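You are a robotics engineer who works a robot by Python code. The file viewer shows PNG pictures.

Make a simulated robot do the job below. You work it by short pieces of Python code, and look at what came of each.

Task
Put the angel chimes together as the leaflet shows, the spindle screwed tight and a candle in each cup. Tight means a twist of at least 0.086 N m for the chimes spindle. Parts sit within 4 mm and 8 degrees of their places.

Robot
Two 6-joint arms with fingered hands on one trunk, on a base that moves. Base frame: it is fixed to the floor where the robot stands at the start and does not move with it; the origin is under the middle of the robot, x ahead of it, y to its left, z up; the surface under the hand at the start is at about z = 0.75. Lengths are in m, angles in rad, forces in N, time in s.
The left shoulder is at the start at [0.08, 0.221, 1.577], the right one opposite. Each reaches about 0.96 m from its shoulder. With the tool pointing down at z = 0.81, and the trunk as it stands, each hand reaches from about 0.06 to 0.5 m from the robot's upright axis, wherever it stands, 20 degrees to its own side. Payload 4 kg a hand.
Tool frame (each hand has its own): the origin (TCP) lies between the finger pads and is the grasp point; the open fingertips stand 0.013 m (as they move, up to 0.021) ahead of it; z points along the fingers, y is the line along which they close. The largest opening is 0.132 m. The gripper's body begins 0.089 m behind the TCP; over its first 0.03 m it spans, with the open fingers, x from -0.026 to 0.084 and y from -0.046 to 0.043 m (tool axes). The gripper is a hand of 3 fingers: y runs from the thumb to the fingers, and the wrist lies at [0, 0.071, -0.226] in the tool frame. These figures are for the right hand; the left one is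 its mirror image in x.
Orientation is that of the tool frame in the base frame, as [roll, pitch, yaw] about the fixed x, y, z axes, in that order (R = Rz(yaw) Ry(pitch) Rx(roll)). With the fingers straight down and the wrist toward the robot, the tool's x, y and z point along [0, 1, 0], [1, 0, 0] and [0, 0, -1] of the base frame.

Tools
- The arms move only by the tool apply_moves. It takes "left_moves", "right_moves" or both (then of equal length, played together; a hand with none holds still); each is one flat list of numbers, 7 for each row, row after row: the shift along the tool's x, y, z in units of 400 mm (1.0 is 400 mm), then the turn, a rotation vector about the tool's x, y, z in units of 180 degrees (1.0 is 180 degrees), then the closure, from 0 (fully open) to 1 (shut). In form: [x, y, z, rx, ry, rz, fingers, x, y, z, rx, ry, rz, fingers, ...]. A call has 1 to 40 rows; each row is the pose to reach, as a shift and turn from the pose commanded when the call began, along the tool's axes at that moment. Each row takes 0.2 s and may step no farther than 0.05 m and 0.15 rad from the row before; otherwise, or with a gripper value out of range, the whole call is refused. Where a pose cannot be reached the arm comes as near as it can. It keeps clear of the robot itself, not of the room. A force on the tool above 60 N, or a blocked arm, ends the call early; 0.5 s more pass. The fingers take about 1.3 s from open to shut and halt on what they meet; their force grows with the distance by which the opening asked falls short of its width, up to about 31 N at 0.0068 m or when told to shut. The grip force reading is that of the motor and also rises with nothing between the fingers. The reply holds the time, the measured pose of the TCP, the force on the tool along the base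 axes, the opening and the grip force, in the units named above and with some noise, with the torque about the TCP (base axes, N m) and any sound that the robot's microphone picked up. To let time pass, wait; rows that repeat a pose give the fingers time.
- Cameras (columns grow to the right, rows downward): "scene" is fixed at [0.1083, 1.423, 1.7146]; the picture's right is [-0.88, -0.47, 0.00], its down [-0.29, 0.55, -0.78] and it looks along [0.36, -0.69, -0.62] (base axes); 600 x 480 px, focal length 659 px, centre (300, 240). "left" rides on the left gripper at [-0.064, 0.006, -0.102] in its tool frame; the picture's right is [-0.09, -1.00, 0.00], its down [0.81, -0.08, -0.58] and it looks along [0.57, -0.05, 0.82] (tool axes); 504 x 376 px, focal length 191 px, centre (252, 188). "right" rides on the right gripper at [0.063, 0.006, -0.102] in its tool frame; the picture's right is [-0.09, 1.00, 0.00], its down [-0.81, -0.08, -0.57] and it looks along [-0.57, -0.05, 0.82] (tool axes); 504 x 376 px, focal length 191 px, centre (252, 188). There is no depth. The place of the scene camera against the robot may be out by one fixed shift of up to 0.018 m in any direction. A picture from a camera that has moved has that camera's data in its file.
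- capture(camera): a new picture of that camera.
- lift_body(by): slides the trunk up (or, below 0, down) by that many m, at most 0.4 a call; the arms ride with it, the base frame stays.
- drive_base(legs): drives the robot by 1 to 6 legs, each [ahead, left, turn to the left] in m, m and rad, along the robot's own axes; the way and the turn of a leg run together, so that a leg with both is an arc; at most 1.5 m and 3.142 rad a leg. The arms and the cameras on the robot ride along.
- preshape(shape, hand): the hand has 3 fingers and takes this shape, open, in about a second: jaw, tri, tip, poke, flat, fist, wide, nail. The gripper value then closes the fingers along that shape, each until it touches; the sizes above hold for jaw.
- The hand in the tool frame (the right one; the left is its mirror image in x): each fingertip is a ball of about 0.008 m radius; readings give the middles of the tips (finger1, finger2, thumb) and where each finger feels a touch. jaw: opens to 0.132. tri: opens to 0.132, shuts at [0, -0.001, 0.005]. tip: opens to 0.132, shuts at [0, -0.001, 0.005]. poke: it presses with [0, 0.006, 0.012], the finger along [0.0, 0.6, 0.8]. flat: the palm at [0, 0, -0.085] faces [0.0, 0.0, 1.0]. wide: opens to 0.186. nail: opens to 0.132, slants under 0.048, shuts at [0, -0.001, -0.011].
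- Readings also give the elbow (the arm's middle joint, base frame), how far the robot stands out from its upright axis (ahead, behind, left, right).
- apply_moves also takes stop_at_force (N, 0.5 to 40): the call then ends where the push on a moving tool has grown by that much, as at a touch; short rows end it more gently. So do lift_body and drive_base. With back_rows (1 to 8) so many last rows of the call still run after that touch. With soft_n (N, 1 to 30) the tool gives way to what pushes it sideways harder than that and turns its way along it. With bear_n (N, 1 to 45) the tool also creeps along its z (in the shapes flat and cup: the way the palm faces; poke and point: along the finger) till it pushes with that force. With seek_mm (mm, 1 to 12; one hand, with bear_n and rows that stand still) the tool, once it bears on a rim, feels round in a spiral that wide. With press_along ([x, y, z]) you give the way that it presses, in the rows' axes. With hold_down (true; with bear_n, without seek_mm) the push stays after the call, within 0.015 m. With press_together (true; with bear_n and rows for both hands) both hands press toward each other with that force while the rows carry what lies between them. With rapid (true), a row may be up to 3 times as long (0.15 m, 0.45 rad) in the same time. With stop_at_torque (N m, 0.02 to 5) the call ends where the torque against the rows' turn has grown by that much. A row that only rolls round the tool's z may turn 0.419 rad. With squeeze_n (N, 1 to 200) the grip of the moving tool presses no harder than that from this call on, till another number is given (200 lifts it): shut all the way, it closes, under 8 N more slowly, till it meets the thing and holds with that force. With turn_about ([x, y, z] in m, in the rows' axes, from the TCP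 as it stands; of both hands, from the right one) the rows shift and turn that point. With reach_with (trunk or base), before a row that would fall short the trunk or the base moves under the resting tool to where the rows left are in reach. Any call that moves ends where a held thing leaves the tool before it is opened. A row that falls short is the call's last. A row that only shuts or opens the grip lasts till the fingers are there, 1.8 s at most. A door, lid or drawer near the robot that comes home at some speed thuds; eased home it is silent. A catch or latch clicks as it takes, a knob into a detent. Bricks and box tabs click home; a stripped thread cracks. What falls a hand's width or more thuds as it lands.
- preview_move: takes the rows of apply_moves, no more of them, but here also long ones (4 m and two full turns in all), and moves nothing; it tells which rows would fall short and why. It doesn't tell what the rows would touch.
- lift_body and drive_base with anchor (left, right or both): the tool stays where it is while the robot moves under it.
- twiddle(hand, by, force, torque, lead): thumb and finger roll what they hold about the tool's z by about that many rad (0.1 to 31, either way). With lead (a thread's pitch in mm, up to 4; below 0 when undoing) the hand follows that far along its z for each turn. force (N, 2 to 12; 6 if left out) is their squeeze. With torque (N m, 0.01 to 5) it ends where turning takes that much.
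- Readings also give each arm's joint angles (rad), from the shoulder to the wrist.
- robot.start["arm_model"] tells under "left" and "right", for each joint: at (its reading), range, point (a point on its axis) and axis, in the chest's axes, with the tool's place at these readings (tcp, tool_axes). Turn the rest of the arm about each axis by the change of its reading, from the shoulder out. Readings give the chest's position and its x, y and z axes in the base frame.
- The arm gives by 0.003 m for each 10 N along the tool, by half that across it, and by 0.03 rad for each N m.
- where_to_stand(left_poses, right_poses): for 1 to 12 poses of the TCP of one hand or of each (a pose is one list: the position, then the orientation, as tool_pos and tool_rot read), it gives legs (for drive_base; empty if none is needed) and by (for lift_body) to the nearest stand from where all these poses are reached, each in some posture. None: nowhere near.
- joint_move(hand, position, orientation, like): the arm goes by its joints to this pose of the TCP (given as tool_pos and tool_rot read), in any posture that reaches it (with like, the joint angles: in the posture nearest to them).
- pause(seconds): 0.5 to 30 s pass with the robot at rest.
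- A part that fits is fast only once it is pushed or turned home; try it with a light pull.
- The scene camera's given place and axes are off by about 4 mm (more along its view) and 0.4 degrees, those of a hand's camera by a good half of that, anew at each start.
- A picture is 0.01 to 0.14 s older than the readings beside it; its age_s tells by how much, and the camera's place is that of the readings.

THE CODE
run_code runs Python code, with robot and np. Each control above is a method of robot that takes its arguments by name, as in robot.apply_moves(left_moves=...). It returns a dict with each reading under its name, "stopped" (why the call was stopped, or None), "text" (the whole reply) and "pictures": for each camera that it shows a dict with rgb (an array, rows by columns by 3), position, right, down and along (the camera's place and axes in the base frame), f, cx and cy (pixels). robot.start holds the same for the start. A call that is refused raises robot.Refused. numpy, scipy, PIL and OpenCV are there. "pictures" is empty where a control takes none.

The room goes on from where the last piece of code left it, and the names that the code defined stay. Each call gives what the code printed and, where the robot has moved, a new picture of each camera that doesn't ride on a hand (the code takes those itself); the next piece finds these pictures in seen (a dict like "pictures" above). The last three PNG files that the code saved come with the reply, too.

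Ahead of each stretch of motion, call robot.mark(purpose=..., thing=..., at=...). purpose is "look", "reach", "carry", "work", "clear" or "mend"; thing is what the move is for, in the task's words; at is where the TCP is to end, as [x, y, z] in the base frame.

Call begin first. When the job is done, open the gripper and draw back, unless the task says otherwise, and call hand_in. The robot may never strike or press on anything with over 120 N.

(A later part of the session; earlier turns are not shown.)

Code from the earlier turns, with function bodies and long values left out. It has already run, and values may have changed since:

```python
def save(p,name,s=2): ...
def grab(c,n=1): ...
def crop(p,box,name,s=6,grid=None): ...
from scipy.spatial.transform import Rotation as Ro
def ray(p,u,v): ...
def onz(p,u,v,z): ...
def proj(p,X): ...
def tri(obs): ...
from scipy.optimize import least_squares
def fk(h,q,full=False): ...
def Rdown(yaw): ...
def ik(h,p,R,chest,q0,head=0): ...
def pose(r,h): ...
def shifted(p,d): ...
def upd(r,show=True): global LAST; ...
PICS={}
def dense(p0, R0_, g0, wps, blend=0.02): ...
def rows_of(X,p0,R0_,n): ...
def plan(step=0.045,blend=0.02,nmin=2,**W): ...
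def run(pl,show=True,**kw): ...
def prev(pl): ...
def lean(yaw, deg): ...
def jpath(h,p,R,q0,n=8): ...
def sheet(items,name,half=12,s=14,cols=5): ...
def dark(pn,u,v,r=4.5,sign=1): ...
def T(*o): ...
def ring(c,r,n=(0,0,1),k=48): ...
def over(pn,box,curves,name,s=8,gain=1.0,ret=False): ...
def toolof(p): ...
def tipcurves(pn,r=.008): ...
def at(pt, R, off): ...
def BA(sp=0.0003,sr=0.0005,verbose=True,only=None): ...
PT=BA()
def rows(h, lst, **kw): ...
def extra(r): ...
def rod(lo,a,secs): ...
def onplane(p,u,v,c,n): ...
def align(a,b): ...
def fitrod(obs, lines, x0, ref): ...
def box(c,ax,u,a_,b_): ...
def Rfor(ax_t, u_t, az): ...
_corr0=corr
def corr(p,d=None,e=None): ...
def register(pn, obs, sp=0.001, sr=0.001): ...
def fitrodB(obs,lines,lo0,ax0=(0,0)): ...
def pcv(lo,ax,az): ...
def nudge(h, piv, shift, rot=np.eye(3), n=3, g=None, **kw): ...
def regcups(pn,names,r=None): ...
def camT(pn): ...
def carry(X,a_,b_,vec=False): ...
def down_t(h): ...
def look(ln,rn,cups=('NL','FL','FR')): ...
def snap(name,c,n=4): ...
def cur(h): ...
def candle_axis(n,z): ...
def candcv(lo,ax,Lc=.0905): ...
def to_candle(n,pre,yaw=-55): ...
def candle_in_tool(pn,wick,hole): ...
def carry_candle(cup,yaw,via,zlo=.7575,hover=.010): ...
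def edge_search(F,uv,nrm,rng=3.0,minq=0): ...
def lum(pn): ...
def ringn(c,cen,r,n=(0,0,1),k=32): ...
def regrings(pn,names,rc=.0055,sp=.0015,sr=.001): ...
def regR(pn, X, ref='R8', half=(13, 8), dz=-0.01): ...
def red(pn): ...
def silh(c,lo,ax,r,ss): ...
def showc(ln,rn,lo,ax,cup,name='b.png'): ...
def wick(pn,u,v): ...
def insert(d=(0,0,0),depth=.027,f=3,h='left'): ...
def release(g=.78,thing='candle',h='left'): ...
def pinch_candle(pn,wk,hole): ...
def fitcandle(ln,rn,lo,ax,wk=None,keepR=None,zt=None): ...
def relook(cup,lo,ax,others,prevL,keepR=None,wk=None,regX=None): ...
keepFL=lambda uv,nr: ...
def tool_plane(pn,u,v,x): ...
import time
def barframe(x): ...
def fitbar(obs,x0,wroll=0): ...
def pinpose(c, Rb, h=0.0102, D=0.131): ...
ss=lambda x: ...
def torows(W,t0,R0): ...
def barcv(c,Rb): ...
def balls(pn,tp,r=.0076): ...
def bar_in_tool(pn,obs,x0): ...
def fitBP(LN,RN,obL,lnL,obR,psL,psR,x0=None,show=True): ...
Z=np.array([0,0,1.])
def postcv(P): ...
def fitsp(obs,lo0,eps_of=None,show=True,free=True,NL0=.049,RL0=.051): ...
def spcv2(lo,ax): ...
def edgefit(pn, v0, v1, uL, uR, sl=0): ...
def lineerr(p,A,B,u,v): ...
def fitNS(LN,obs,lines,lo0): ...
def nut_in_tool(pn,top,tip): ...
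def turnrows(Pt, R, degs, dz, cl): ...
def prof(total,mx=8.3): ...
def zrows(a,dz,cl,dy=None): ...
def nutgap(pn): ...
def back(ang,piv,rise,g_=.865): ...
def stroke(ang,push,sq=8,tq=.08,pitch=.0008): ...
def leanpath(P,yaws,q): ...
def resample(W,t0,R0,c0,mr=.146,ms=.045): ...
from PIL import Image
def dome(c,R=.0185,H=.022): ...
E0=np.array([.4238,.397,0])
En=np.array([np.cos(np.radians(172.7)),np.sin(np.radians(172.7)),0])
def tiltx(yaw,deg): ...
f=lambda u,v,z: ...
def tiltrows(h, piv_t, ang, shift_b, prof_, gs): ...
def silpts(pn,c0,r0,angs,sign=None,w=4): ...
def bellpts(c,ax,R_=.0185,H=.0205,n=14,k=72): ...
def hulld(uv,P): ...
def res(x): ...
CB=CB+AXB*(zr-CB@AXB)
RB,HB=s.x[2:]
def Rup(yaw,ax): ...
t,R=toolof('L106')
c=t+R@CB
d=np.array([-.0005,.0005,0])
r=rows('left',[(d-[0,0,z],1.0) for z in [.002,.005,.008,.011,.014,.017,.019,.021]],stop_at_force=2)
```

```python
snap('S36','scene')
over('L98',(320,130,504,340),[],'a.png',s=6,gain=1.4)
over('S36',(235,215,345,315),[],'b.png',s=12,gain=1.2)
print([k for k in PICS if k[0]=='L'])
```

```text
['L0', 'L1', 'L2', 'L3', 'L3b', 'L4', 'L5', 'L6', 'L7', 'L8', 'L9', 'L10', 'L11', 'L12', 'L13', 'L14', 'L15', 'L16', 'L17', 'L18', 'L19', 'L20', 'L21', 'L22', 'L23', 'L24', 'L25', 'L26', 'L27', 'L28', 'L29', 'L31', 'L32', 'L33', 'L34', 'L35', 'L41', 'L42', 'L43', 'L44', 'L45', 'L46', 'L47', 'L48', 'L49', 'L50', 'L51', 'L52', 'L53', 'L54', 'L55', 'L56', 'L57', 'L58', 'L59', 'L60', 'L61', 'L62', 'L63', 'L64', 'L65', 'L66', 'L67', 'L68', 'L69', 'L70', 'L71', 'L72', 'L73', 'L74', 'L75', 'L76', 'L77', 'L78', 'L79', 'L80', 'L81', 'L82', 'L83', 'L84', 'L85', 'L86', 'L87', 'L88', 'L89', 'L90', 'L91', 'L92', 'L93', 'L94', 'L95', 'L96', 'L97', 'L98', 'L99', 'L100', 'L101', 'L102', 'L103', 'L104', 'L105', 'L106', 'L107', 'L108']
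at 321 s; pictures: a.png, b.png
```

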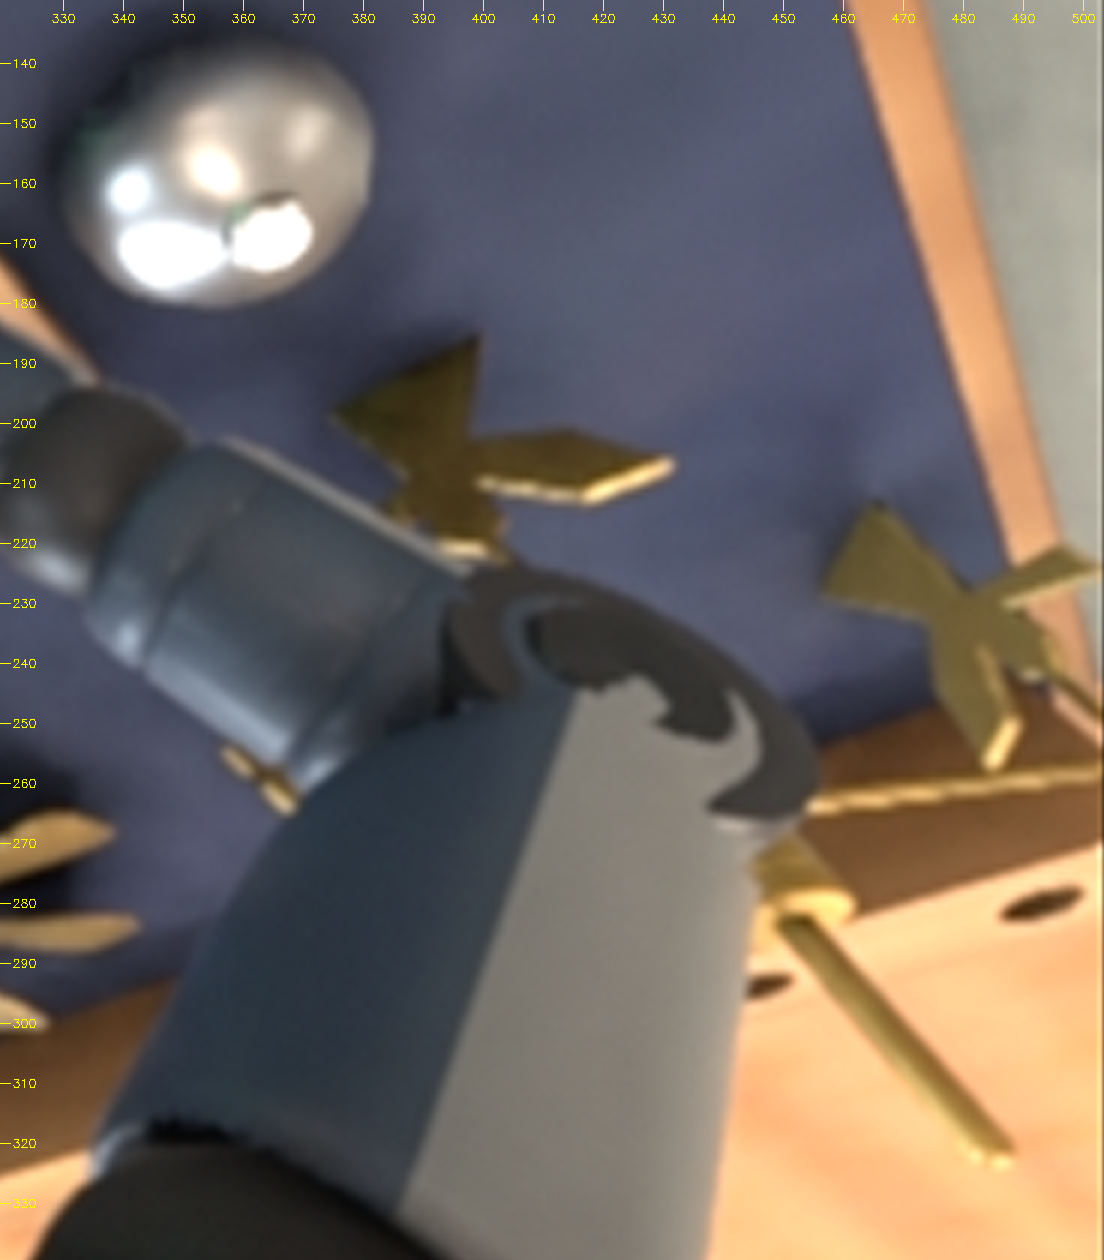

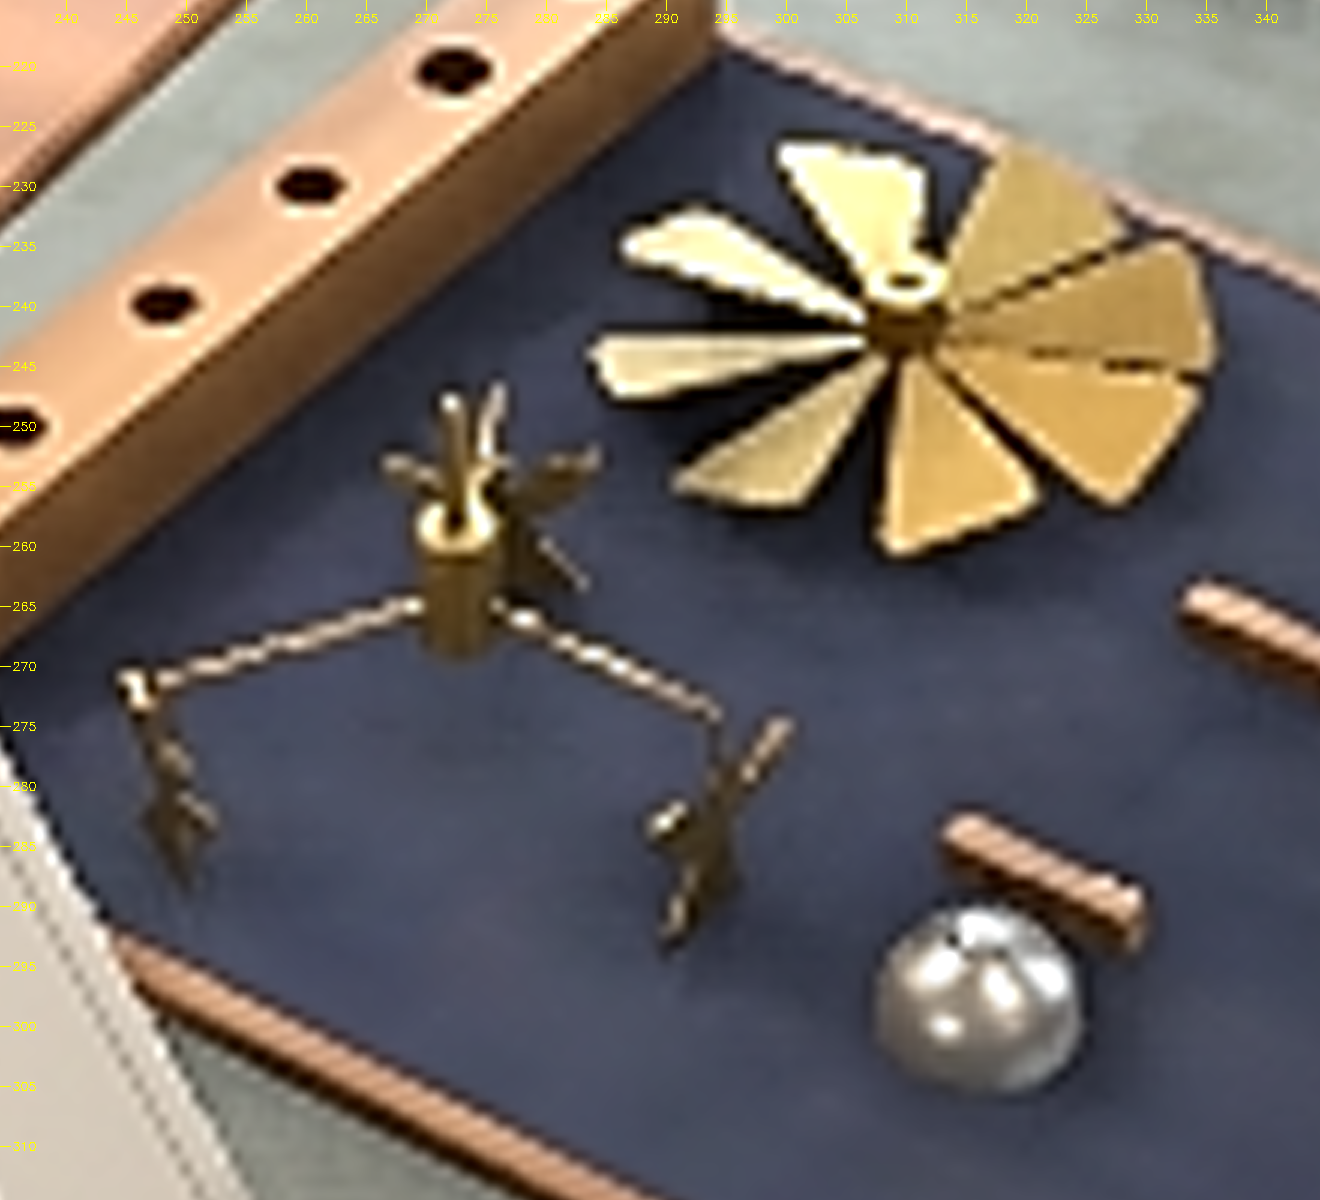

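```python
print('feet L',onz(corr('L98'),399.5,185.5,.7585),onz(corr('L98'),375,198.5,.7585),'S',onz(corr('S36'),290,293.5,.7585))
print('wing',T(('L98',431,207),('S36',289,283.5)))
print('pin tip',T(('L98',485,322),('S36',272,247.8)))
print('hub top',T(('L98',452,281),('S36',272.4,258)))
print('fan top',T(('L98',296,294),('S36',310,237.8)))
print('cap B1',T(('L98',365,168.5),('S36',316.5,292)))
print('left angel feet',onz(corr('L98'),466,213,.7585),onz(corr('L98'),456.5,228,.7585),onz(corr('S36'),250,288.5,.7585))
for z in [.795,.80,.805]: print(z,'arm ends',onz(corr('S36'),294,274,z),onz(corr('S36'),246,271.8,z),onz(corr('S36'),276,246.8,z),'hub',onz(corr('S36'),272.5,264,z))
print('other wing',onz(corr('S36'),299.5,275,.785))
```

```text
feet L [0.6067 0.5026 0.7585] [0.6038 0.4803 0.7585] S [0.6087 0.5016 0.7585]
wing (array([0.6083, 0.5061, 0.7907]), [[0.2, 0.7], [0.0, 0.2]])
pin tip (array([0.6641, 0.4789, 0.8473]), [[0.1, 1.3], [-0.1, 0.3]])
hub top (array([0.6632, 0.4799, 0.8194]), [[0.2, 1.7], [-0.1, 0.6]])
fan top (array([0.646 , 0.3349, 0.7818]), [[-0.1, 0.3], [-0.1, 0.1]])
cap B1 (array([0.5495, 0.4918, 0.7796]), [[0.5, 1.2], [0.2, 0.4]])
left angel feet [0.6906 0.5296 0.7585] [0.7077 0.5155 0.7585] [0.6932 0.5285 0.7585]
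0.795 arm ends [0.6115 0.4779 0.795 ] [0.7064 0.5203 0.795 ] [0.6915 0.415  0.795 ] hub [0.6688 0.4708 0.795 ]
0.8 arm ends [0.6088 0.4829 0.8   ] [0.7032 0.525  0.8   ] [0.6883 0.4203 0.8   ] hub [0.6657 0.4759 0.8   ]
0.805 arm ends [0.6061 0.4879 0.805 ] [0.7    0.5298 0.805 ] [0.6852 0.4257 0.805 ] hub [0.6627 0.4809 0.805 ]
other wing [0.6048 0.4652 0.785 ]
at 321 s; pictures: none, as the robot has not moved
```

```python
p0,R0=cur('left')
robot.mark(purpose='clear',thing='bell',at=(p0+[0,0,.05]).tolist())
r=rows('left',[([0,0,0],.68)]);extra(r)
B1=np.array([.5495,.492,.7585])
R1=tiltx(-82,8);hov=at([B1[0]-.002,B1[1],.815],R1,[0,0,-.011])
W=[(p0+[0,0,.06],R0,.68),(np.array([.575,.05,.942]),R0,.68),(np.array([.53,.17,.935]),tiltx(-68,8),.68),(np.array([.54,.45,.86]),R1,.70),(hov,R1,.70)]
pl=plan(step=.045,blend=.03,left=W);r=prev(pl)
if 'every row is in reach' in r['text']:
    robot.mark(purpose='reach',thing='bell',at=hov.tolist())
    r=run(pl);time.sleep(.7);extra(r);snap('L109','left');snap('R109','right');snap('S37','scene')
    regR('R109',PT['FR'])
    over('L109',(150,90,400,260),tipcurves('L109'),'a.png',s=6,gain=1.3)
    over('R109',(190,240,330,340),[],'b.png',s=10,gain=1.1)
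```

```text
t 322.1 stopped: None
  left [0.6425, 0.0418, 0.8689] [-172.57    0.    -60.45] F [-0.1, 0.1, -1.2] M [0.02, 0.03, 0.0] gap 0.0421 g 0.2
  right [0.5533, -0.0274, 0.8203] [ 179.62   30.08 -125.31] F [1.3, 0.3, 0.0] M [0.0, -0.01, 0.0] gap 0.1318 g 0.2
   left_mean force [-0.05, -0.21, 0.79]
   left_fingertips [[-0.0117, 0.0288, -0.0103], [0.0118, 0.0294, -0.011], [-0.0001, -0.0299, -0.0122]]
   right_mean force [0.26, 0.0, -0.04]
   right_fingertips [[0.0129, 0.0738, 0.0045], [-0.0122, 0.0744, 0.0051], [-0.0008, -0.0755, 0.004]]
   left joints allow a turn about the tool's z of [1.047, 0.0]
[19] every row is in reach
left fingertips at the last pose, as now bent (base frame): [[0.516, 0.499, 0.81], [0.52, 0.475, 0.811], [0.576, 0.495, 0.82]]
t 327.0 stopped: None
  left [0.5478, 0.4913, 0.8043] [-171.77   -0.06  -81.53] F [0.0, 0.3, -0.2] M [0.01, -0.01, -0.01] gap 0.0407 g 0.1
  right [0.553, -0.0264, 0.8213] [ 179.62   29.85 -125.25] F [-0.2, -0.4, 0.1] M [0.02, -0.02, -0.02] gap 0.1318 g 0.0
   left_fingertips [[-0.0117, 0.0288, -0.0103], [0.0118, 0.0294, -0.011], [-0.0002, -0.0286, -0.0116]]
   right_fingertips [[0.0129, 0.0738, 0.0045], [-0.0122, 0.0744, 0.0051], [-0.0008, -0.0755, 0.004]]
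   left joints allow a turn about the tool's z of [0.0, -1.92]
R109 shift [-0.15 -0.51]
at 327 s; pictures: scene, a.png, b.png
```

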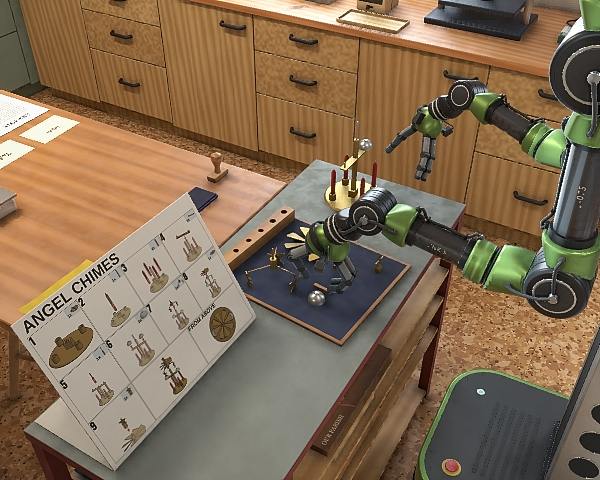

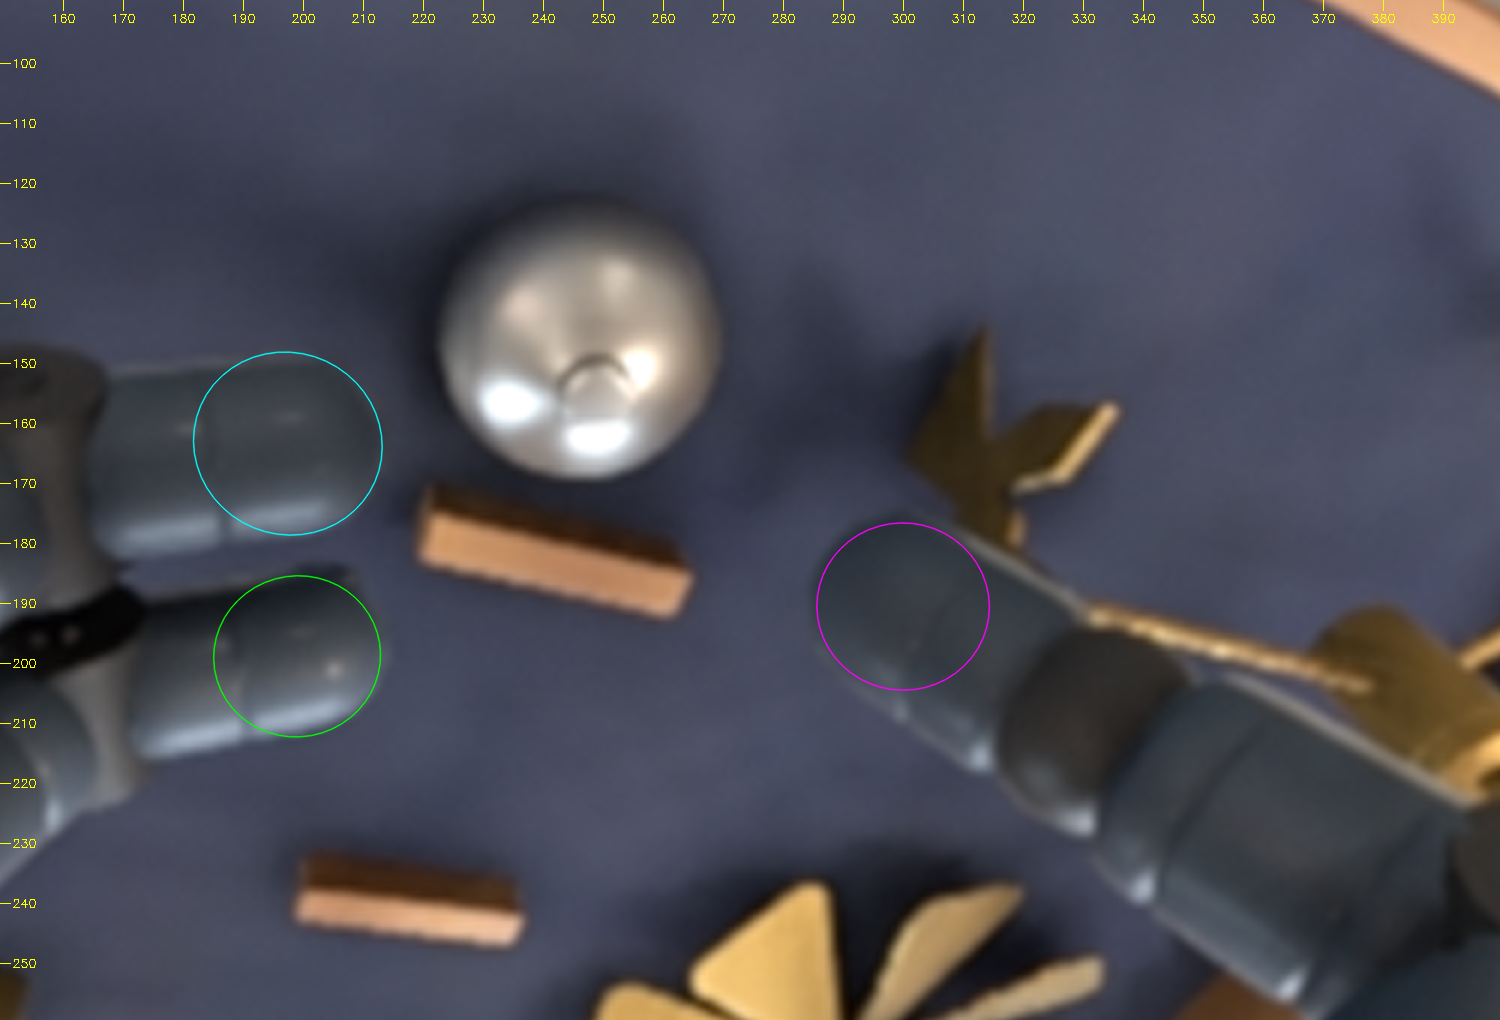

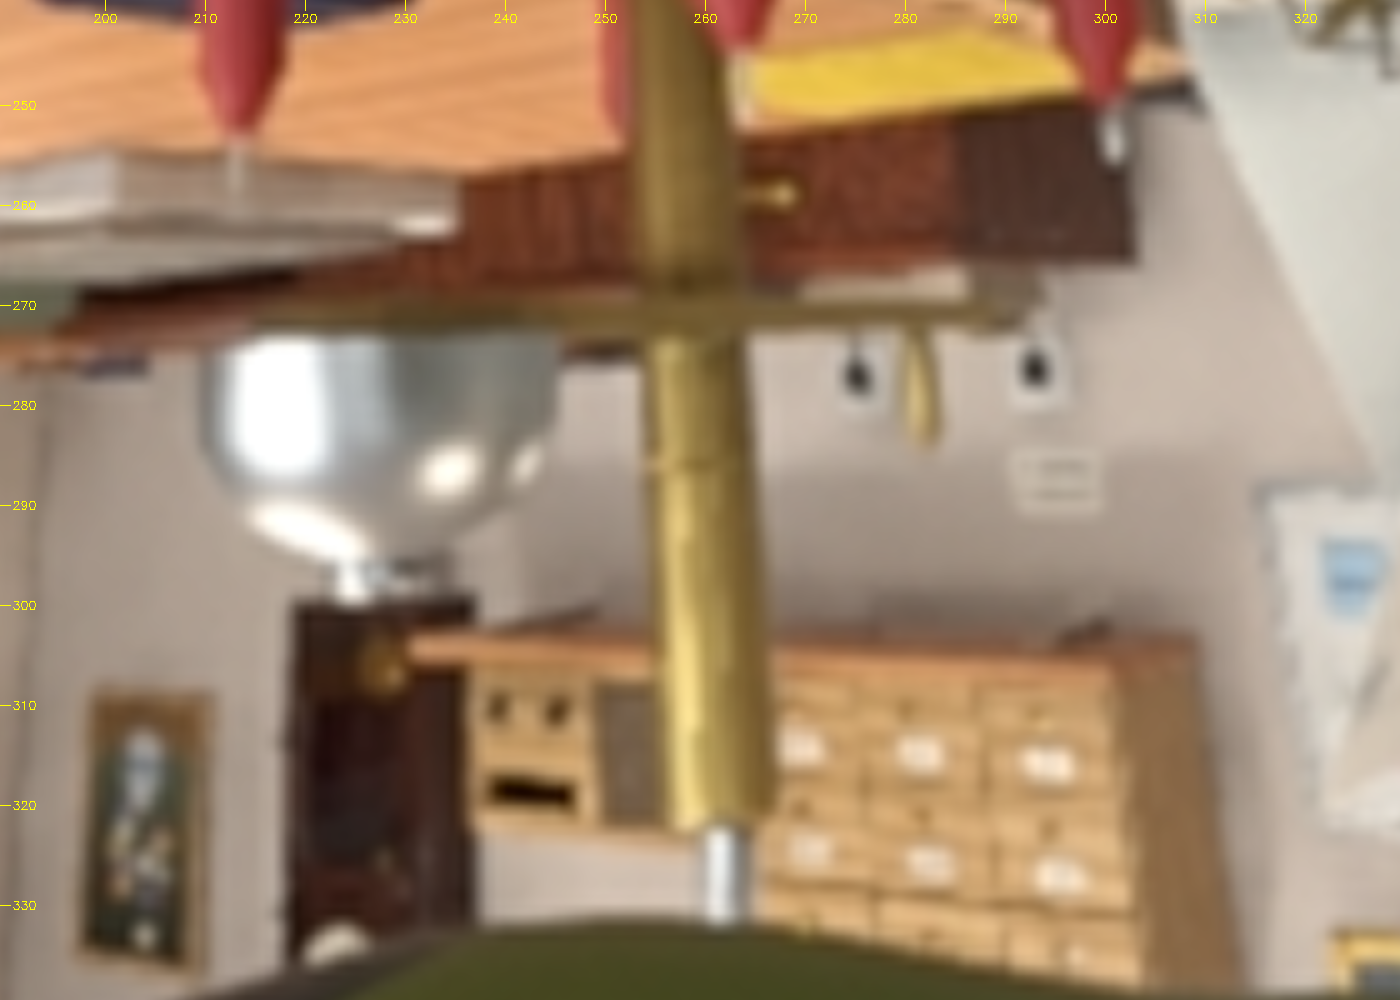

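```python
t,R=toolof('L109');p=_corr0('L109');print(t)
def bellpts2(c,ax,k=72):
    return np.vstack([ring(c+ax*h,r_,ax,k) for r_,h in [(.018,0),(.0178,.005),(.017,.009),(.015,.0125),(.0115,.016),(.007,.0187),(.0045,.0195),(.0045,.022)]])
def fitbell(pn,c0,r0,angs,z,ax=Z):
    P=silpts(pn,c0,r0,angs,w=3);p=_corr0(pn);g=onz(p,*c0,z+.007)
    res=lambda x:hulld(proj(p,bellpts2(np.array([x[0],x[1],z]),ax)),P)
    s=least_squares(res,g[:2],loss='soft_l1',f_scale=.4,x_scale=.001,jac=lambda x:np.array([(res(x+e)-res(x-e))/2e-4 for e in np.eye(2)*1e-4]).T)
    print(res(s.x).round(1));return np.r_[s.x,z]
c=fitbell('L109',(246.3,146),23.3,list(range(-50,240,15)),.758);print(c,'cap',onz(p,249,156,.780))
print('rest',[onz(p,u,v,.770).round(4) for u,v in [(221,175),(265,185),(219,183)]])
print('tips',[(t+R@a).round(4) for a in PICS['L109']['tips']])
print('angel',onz(p,313.5,143.5,.7585),onz(p,335,157.5,.79),onz(p,330,191.5,.804))
```

```text
[0.547  0.49   0.8044]
[ 1.9 -1.4 -1.  -1.2 -1.  -0.3  0.2  0.2  0.1  0.1  0.1  0.1 -0.  -0.4 -0.8 -1.  -0.6 -0.8  2.4  1.1]
[0.5498 0.4899 0.758 ] cap [0.5491 0.4919 0.78  ]
rest [array([0.533 , 0.4669, 0.77  ]), array([0.572 , 0.4624, 0.77  ]), array([0.5325, 0.4589, 0.77  ])]
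tips [array([0.5156, 0.4972, 0.8104]), array([0.5184, 0.4738, 0.811 ]), array([0.5733, 0.4941, 0.8199])]
angel [0.6064 0.5027 0.7585] [0.6079 0.5059 0.79  ] [0.6068 0.4858 0.804 ]
at 327 s; pictures: none, as the robot has not moved
```

```python
robot.mark(purpose='reach',thing='bell',at=[0.549,0.492,0.763])
d=np.array([.0015,.0008,-.0410])
r=rows('left',[(d*ss(k/5),.70) for k in range(1,6)]+[(d,1.0)],squeeze_n=3);extra(r)
p0=cur('left')[0];print(p0)
ok=all(a is not None for a in r.get('left_touch',[None])) and r['stopped'] is None
snap('L110','left')
if ok:
    tgt=np.array([.4435,.478,p0[2]]);print((tgt-E0)@En)
    robot.mark(purpose='carry',thing='bell',at=tgt.tolist())
    n=10;S=[ss(k/n) for k in range(1,n+1)]
    r=rows('left',[((tgt-p0)*s,1.0,-4*s) for s in S])
    time.sleep(.6);extra(r)
snap('L111','left');snap('S38','scene')
over('L111',(150,60,350,260),tipcurves('L111'),'a.png',s=6)
```

```text
t 329.5 stopped: None
  left [0.5488, 0.4924, 0.7627] [-171.83   -0.06  -81.99] F [0.0, -0.5, 0.5] M [0.01, 0.01, -0.02] gap 0.0242 g 2.9
  right [0.553, -0.0265, 0.8212] [ 179.62   29.85 -125.25] F [0.3, 0.0, 0.2] M [0.0, -0.03, 0.0] gap 0.1318 g 0.0
   left_fingertips [[-0.0116, 0.0209, -0.0101], [0.0123, 0.0206, -0.01], [-0.0004, -0.0216, -0.0119]]
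   left_touch [[-0.007, 0.0161, -0.0023], [0.0077, 0.0156, -0.0018], [0.0002, -0.0151, -0.0069]]
   right_fingertips [[0.0129, 0.0738, 0.0045], [-0.0122, 0.0744, 0.0051], [-0.0008, -0.0755, 0.004]]
   left joints allow a turn about the tool's z of [0.0, -2.094]
[0.5484 0.4912 0.7635]
-0.00924808722231418
t 332.0 stopped: None
  left [0.4447, 0.4792, 0.7644] [-171.49    0.17  -85.94] F [0.4, -0.8, 2.7] M [-0.01, 0.03, 0.02] gap 0.0234 g 3.3
  right [0.5529, -0.0265, 0.8213] [ 179.68   29.97 -125.25] F [-0.8, 0.2, -0.1] M [-0.03, -0.02, -0.03] gap 0.1318 g 0.1
   left_fingertips [[-0.012, 0.0198, -0.0113], [0.0116, 0.0194, -0.0109], [0.0003, -0.0195, -0.0136]]
   left_touch [[-0.0067, 0.0153, -0.0032], [0.007, 0.0143, -0.0027], [0.0005, -0.0162, -0.0068]]
   right_fingertips [[0.0129, 0.0738, 0.0045], [-0.0122, 0.0744, 0.0051], [-0.0008, -0.0755, 0.004]]
   left joints allow a turn about the tool's z of [0.0, -2.094]
at 332 s; pictures: scene, a.png
```

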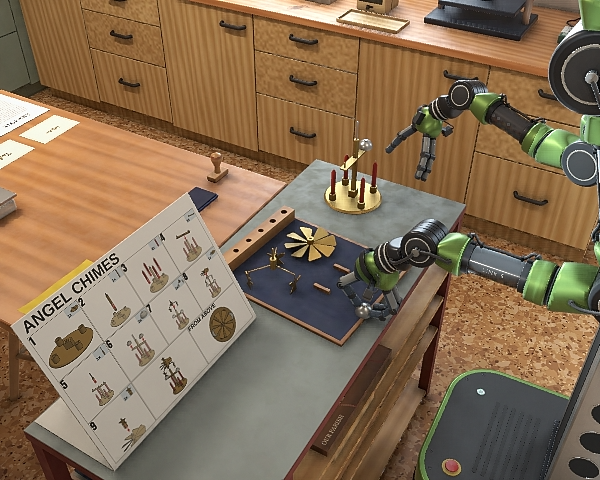

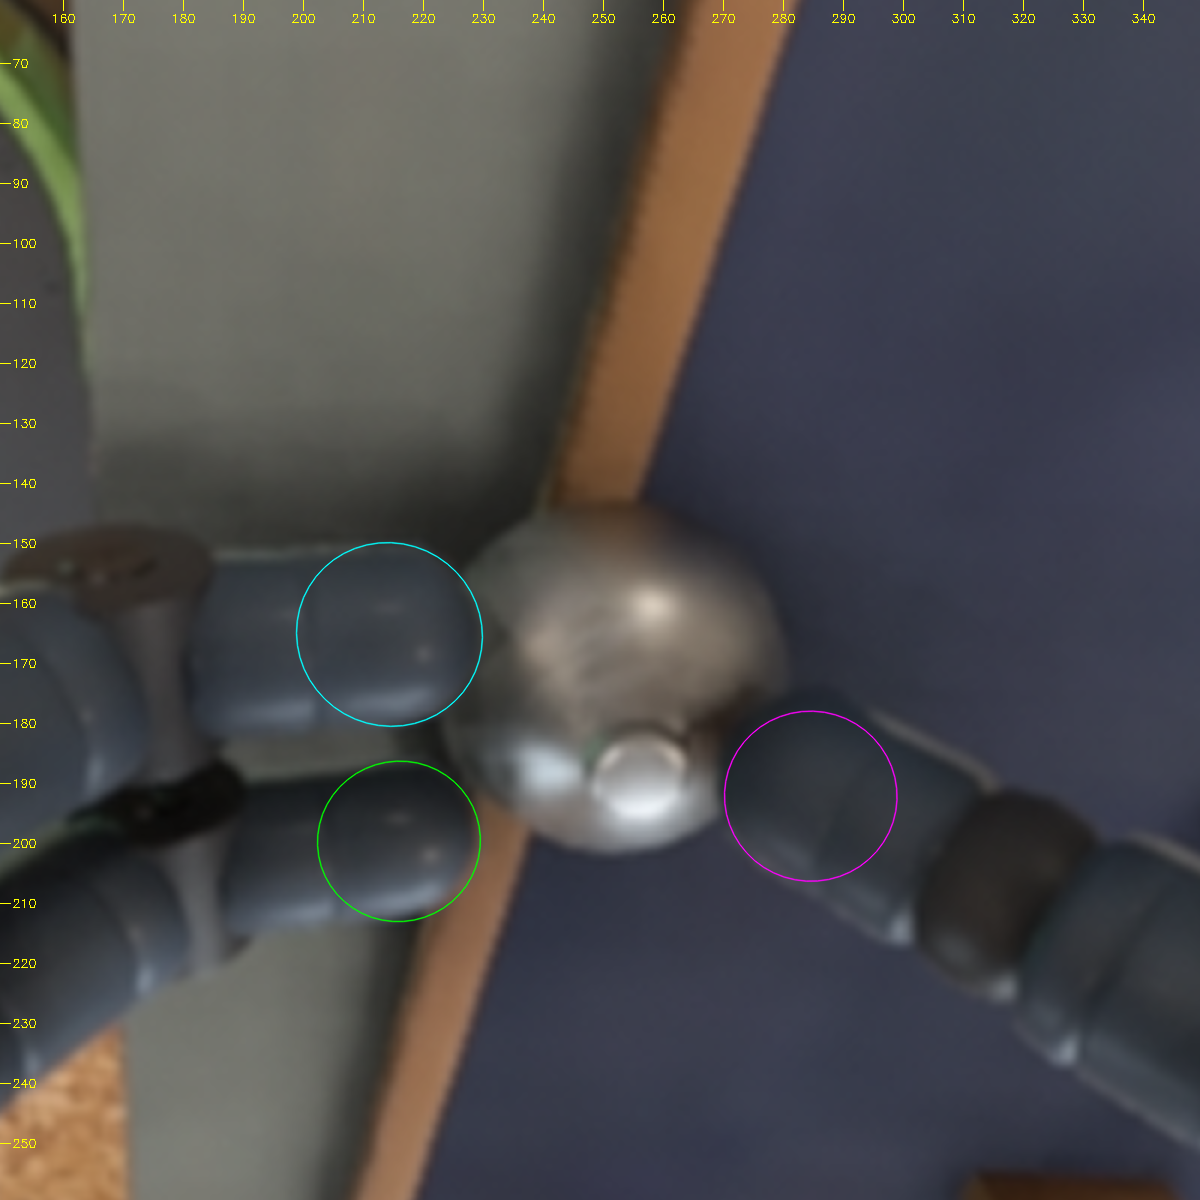

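```python
t,R=toolof('L111');p=_corr0('L111');print(t)
c=fitbell('L111',(251.7,172.3),29.3,list(range(-130,-10,10))+list(range(60,135,10)),.758+(t[2]-.7640));print(c,c-t)
e=[onz(p,u,v,.7585) for u,v in [(262,68),(241.5,143),(220,209),(209.5,257)]];print(np.round(e,4),[(a-c)@En for a in e])
print('want',c-R@CB-t)
print('tray in scene: diff',np.abs(lum('S38')-lum('S32'))[200:245,250:300].mean(), np.abs(lum('S38')-lum('S32'))[205:240,250:295].max())
a=over('S32',(225,200,345,350),[],'a.png',s=6,ret=True);b=over('S38',(225,200,345,350),[],'a.png',s=6,ret=True);Image.fromarray(np.hstack([a,b])).save('a.png')
```

```text
[0.4444 0.4776 0.7651]
[-0.7 -0.9 -0.4 -0.8 -0.9 -0.3  1.1  2.5  2.4  2.1 -1.5 -1.1 -1.4 -1.4 -1.1 -1.2 -0.6 -0.2  1.5  3.3]
[0.4449 0.4784 0.7591] [ 0.0005  0.0008 -0.006 ]
[[0.4419 0.5341 0.7585]
 [0.4372 0.4958 0.7585]
 [0.4284 0.4442 0.7585]
 [0.4232 0.3872 0.7585]] [np.float64(0.010090172568872758), np.float64(0.009879530054551422), np.float64(0.01204766444250553), np.float64(0.010010146596199332)]
want [ 0.0031  0.0019 -0.0096]
tray in scene: diff 1.0528333333333333 12.75
at 332 s; pictures: a.png
```

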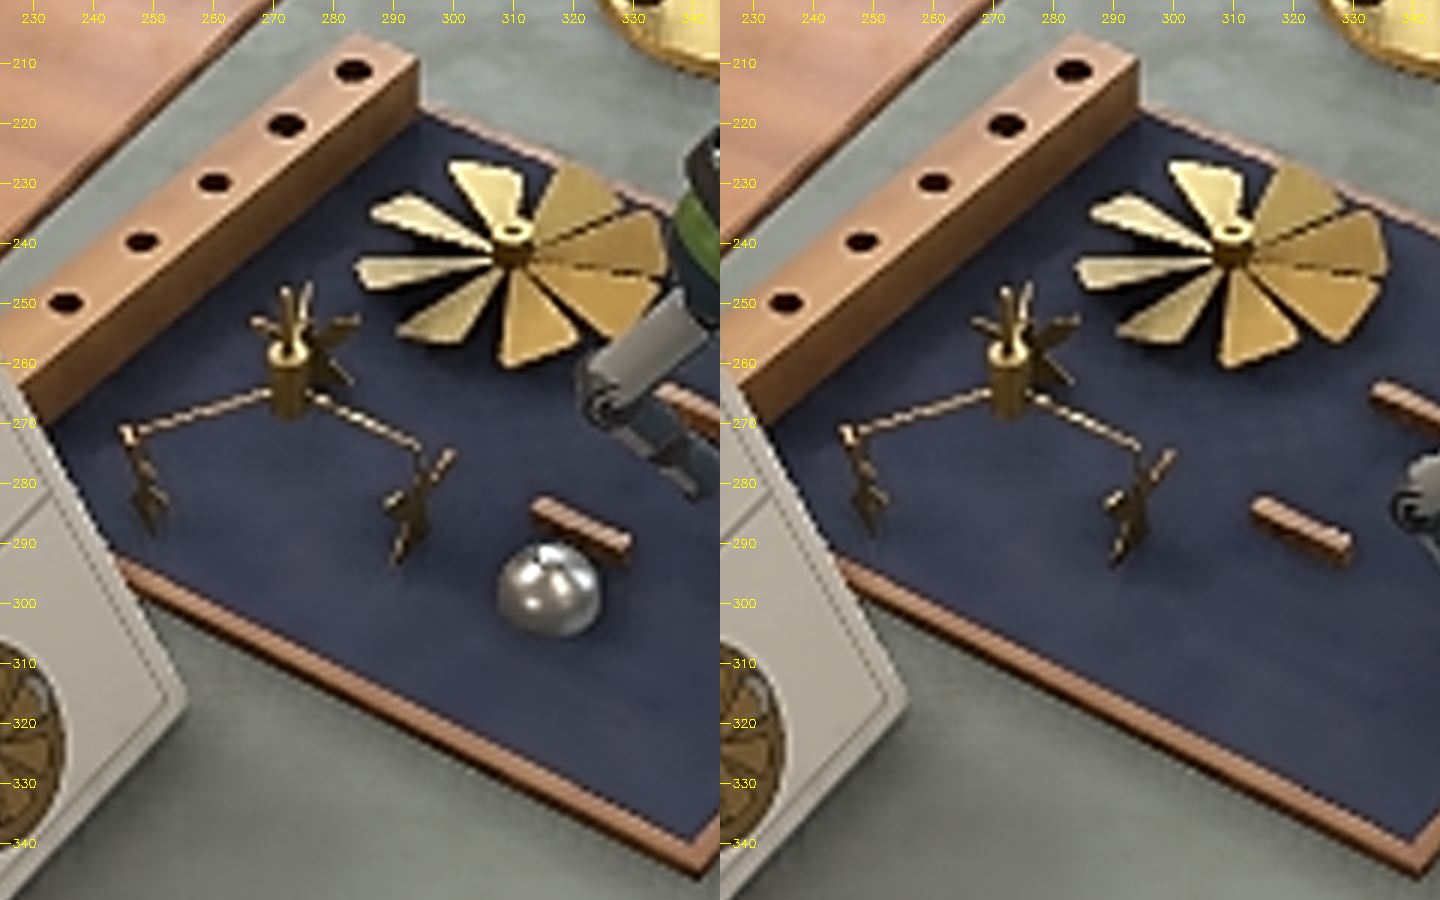

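```python
robot.mark(purpose='reach',thing='bell',at=[0.447,0.480,0.754])
d=np.array([.0024,.0010,0])
r=rows('left',[([0,0,0],.72),(d-[0,0,.003],.72)]+[(d-[0,0,z],.72) for z in [.006,.008,.010,.012,.014]],stop_at_force=2.5)
r=rows('left',[([0,0,0],1.0)]*2,squeeze_n=6,bear_n=3)
time.sleep(.5);extra(r);snap('L112','left')
robot.mark(purpose='carry',thing='bell',at=[0.447,0.480,0.765])
r=rows('left',[([0,0,z],1.0) for z in [.003,.007,.011]])
time.sleep(.7);extra(r);snap('L113','left')
a=over('L112',(160,130,350,260),tipcurves('L112'),'a.png',s=4,ret=True,gain=1.3);b=over('L113',(160,130,350,260),tipcurves('L113'),'a.png',s=4,ret=True,gain=1.3)
Image.fromarray(np.hstack([a,b])).save('a.png')
```

```text
t 334.9 stopped: stopped in row 7 (left hand): the force on the tool changed by as much as was asked; the commanded pose now lies on the row's line, as far along as the tool got
  left [0.446, 0.4808, 0.7536] [-171.6     0.17  -85.94] F [0.5, -0.1, 0.9] M [0.01, -0.03, 0.01] gap 0.0366 g 0.1
  right [0.5529, -0.0265, 0.8213] [ 179.68   29.97 -125.25] F [-0.5, -0.4, 0.5] M [-0.06, 0.01, 0.01] gap 0.1318 g 0.1
t 336.0 stopped: None
  left [0.4462, 0.4806, 0.7537] [-171.6     0.23  -85.89] F [1.1, 0.6, 1.9] M [-0.02, -0.02, 0.02] gap 0.03 g 5.9
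  right [0.5529, -0.0264, 0.8214] [ 179.74   29.91 -125.13] F [-0.5, 0.0, 0.4] M [0.04, 0.03, -0.01] gap 0.1318 g 0.0
   left_mean force [0.8, -0.1, 2.09]
   left_fingertips [[-0.0123, 0.0214, -0.0107], [0.0119, 0.0218, -0.0113], [0.0005, -0.024, -0.0116]]
   left_touch [[-0.0089, 0.0161, -0.0103], [0.009, 0.0168, -0.0102], [-0.0006, -0.0187, -0.0103]]
   right_mean force [-0.21, 0.09, 0.12]
   right_fingertips [[0.0129, 0.0738, 0.0045], [-0.0122, 0.0744, 0.0051], [-0.0008, -0.0755, 0.004]]
   left joints allow a turn about the tool's z of [0.0, -2.094]
t 337.3 stopped: None
  left [0.447, 0.4789, 0.7641] [-171.72    0.11  -85.89] F [0.3, 0.8, 0.3] M [0.03, 0.02, -0.01] gap 0.0299 g 6.2
  right [0.553, -0.0264, 0.8214] [ 179.74   29.91 -125.13] F [-0.4, 0.3, 0.8] M [-0.02, -0.04, -0.03] gap 0.1318 g 0.0
   left_fingertips [[-0.0123, 0.0214, -0.0107], [0.0119, 0.0218, -0.0113], [0.0005, -0.024, -0.0116]]
   left_touch [[-0.0083, 0.0164, -0.0102], [0.0092, 0.0165, -0.0105], [0.0002, -0.0164, -0.0108]]
   right_fingertips [[0.0129, 0.0738, 0.0045], [-0.0122, 0.0744, 0.0051], [-0.0008, -0.0755, 0.004]]
   left joints allow a turn about the tool's z of [0.0, -2.094]
at 337 s; pictures: scene, a.png
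```

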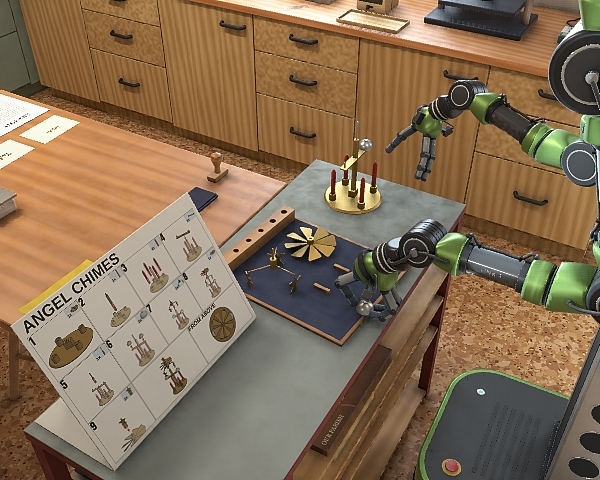

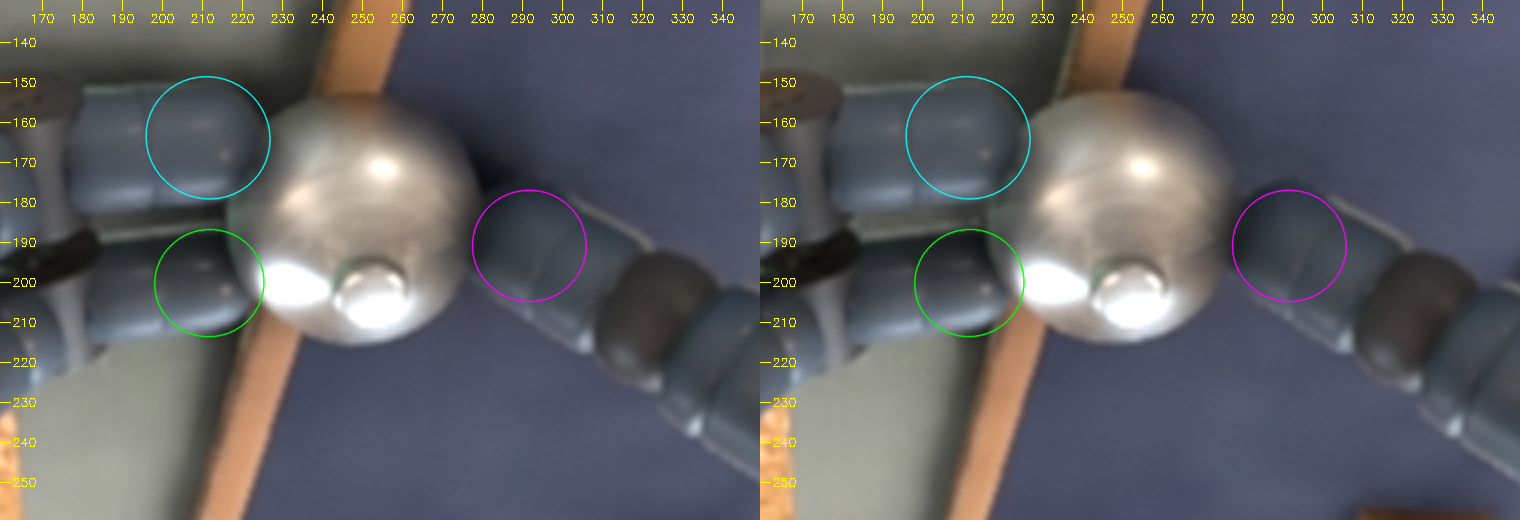

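```python
t4,R4=toolof('L112');t4r,R4r=PICS['L112']['tool'];AXB=Ro.from_matrix([R4,R4r,toolof('L113')[1]]).mean().as_matrix().T@Z
P=silpts('L113',(248,183.6),31.3,list(range(-130,-10,10))+list(range(40,135,10)))
t5,R5=toolof('L113');p5=_corr0('L113');zr=.758-.7540
s=least_squares(res,[0.0001,.001,.0185,.0235],x_scale=.001,loss='soft_l1',f_scale=.4,jac=lambda x:np.array([(res(x+e)-res(x-e))/2e-4 for e in np.eye(4)*1e-4]).T)
print(s.x,res(s.x).round(1))
CB1=CB.copy();CB=np.array([s.x[0],s.x[1],0]);CB=CB+AXB*(zr-CB@AXB);print(CB,CB1,AXB)
PINL=np.array([.6459,.152,.888]);Rb=Rup(-87,AXB)
W=[(at([.455,.465,.82],Rup(-84,AXB),CB),Rup(-84,AXB)),(at([.59,.23,.94],Rb,CB),Rb),(at(PINL+[0,0,.048],Rb,CB),Rb)]
pl=plan(step=.04,blend=.04,left=W);r=prev(pl)
if 'every row is in reach' in r['text']:
    robot.mark(purpose='carry',thing='bell',at=W[-1][0].tolist())
    r=run(pl);time.sleep(.7);extra(r);snap('L114','left');snap('R114','right')
    regR('R114',PT['FR'])
    over('L114',(170,110,330,270),[PINL,PINL-[0,0,.0135]],'a.png',s=7,gain=1.1)
    over('L114',(215,125,265,165),[],'b.png',s=24,gain=1.1)
```

```text
[0.0003 0.0025 0.0184 0.0234] [-0.1 -0.4 -0.3  0.   0.6 -0.   0.2  0.1  0.  -0.1  0.1 -0.1 -0.  -0.2 -0.1 -0.   0.   0.2  0.1 -0.1 -0.2  0.3]
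[ 0.0003  0.0019 -0.0043] [ 0.0009  0.0021 -0.0039] [-0.0038 -0.1447 -0.9895]
[16] every row is in reach
left fingertips at the last pose, as now bent (base frame): [[0.625, 0.164, 0.94], [0.627, 0.14, 0.94], [0.671, 0.155, 0.947]]
t 341.7 stopped: None
  left [0.6499, 0.1528, 0.9327] [-171.66    0.11  -87.03] F [-0.6, -0.7, -0.1] M [-0.01, -0.02, -0.01] gap 0.0295 g 5.9
  right [0.5527, -0.0266, 0.8199] [ 179.62   29.91 -125.31] F [0.3, 0.2, -0.6] M [-0.02, -0.01, 0.0] gap 0.1318 g 0.0
   left_fingertips [[-0.0123, 0.0214, -0.0107], [0.0119, 0.0218, -0.0113], [0.0005, -0.024, -0.0116]]
   left_touch [[-0.0099, 0.0164, -0.0096], [0.0082, 0.016, -0.0104], [0.0008, -0.0172, -0.0106]]
   right_fingertips [[0.0129, 0.0738, 0.0045], [-0.0122, 0.0744, 0.0051], [-0.0008, -0.0755, 0.004]]
   left joints allow a turn about the tool's z of [0.524, -1.396]
R114 shift [ 0.11 -0.16]
at 342 s; pictures: scene, a.png, b.png
```

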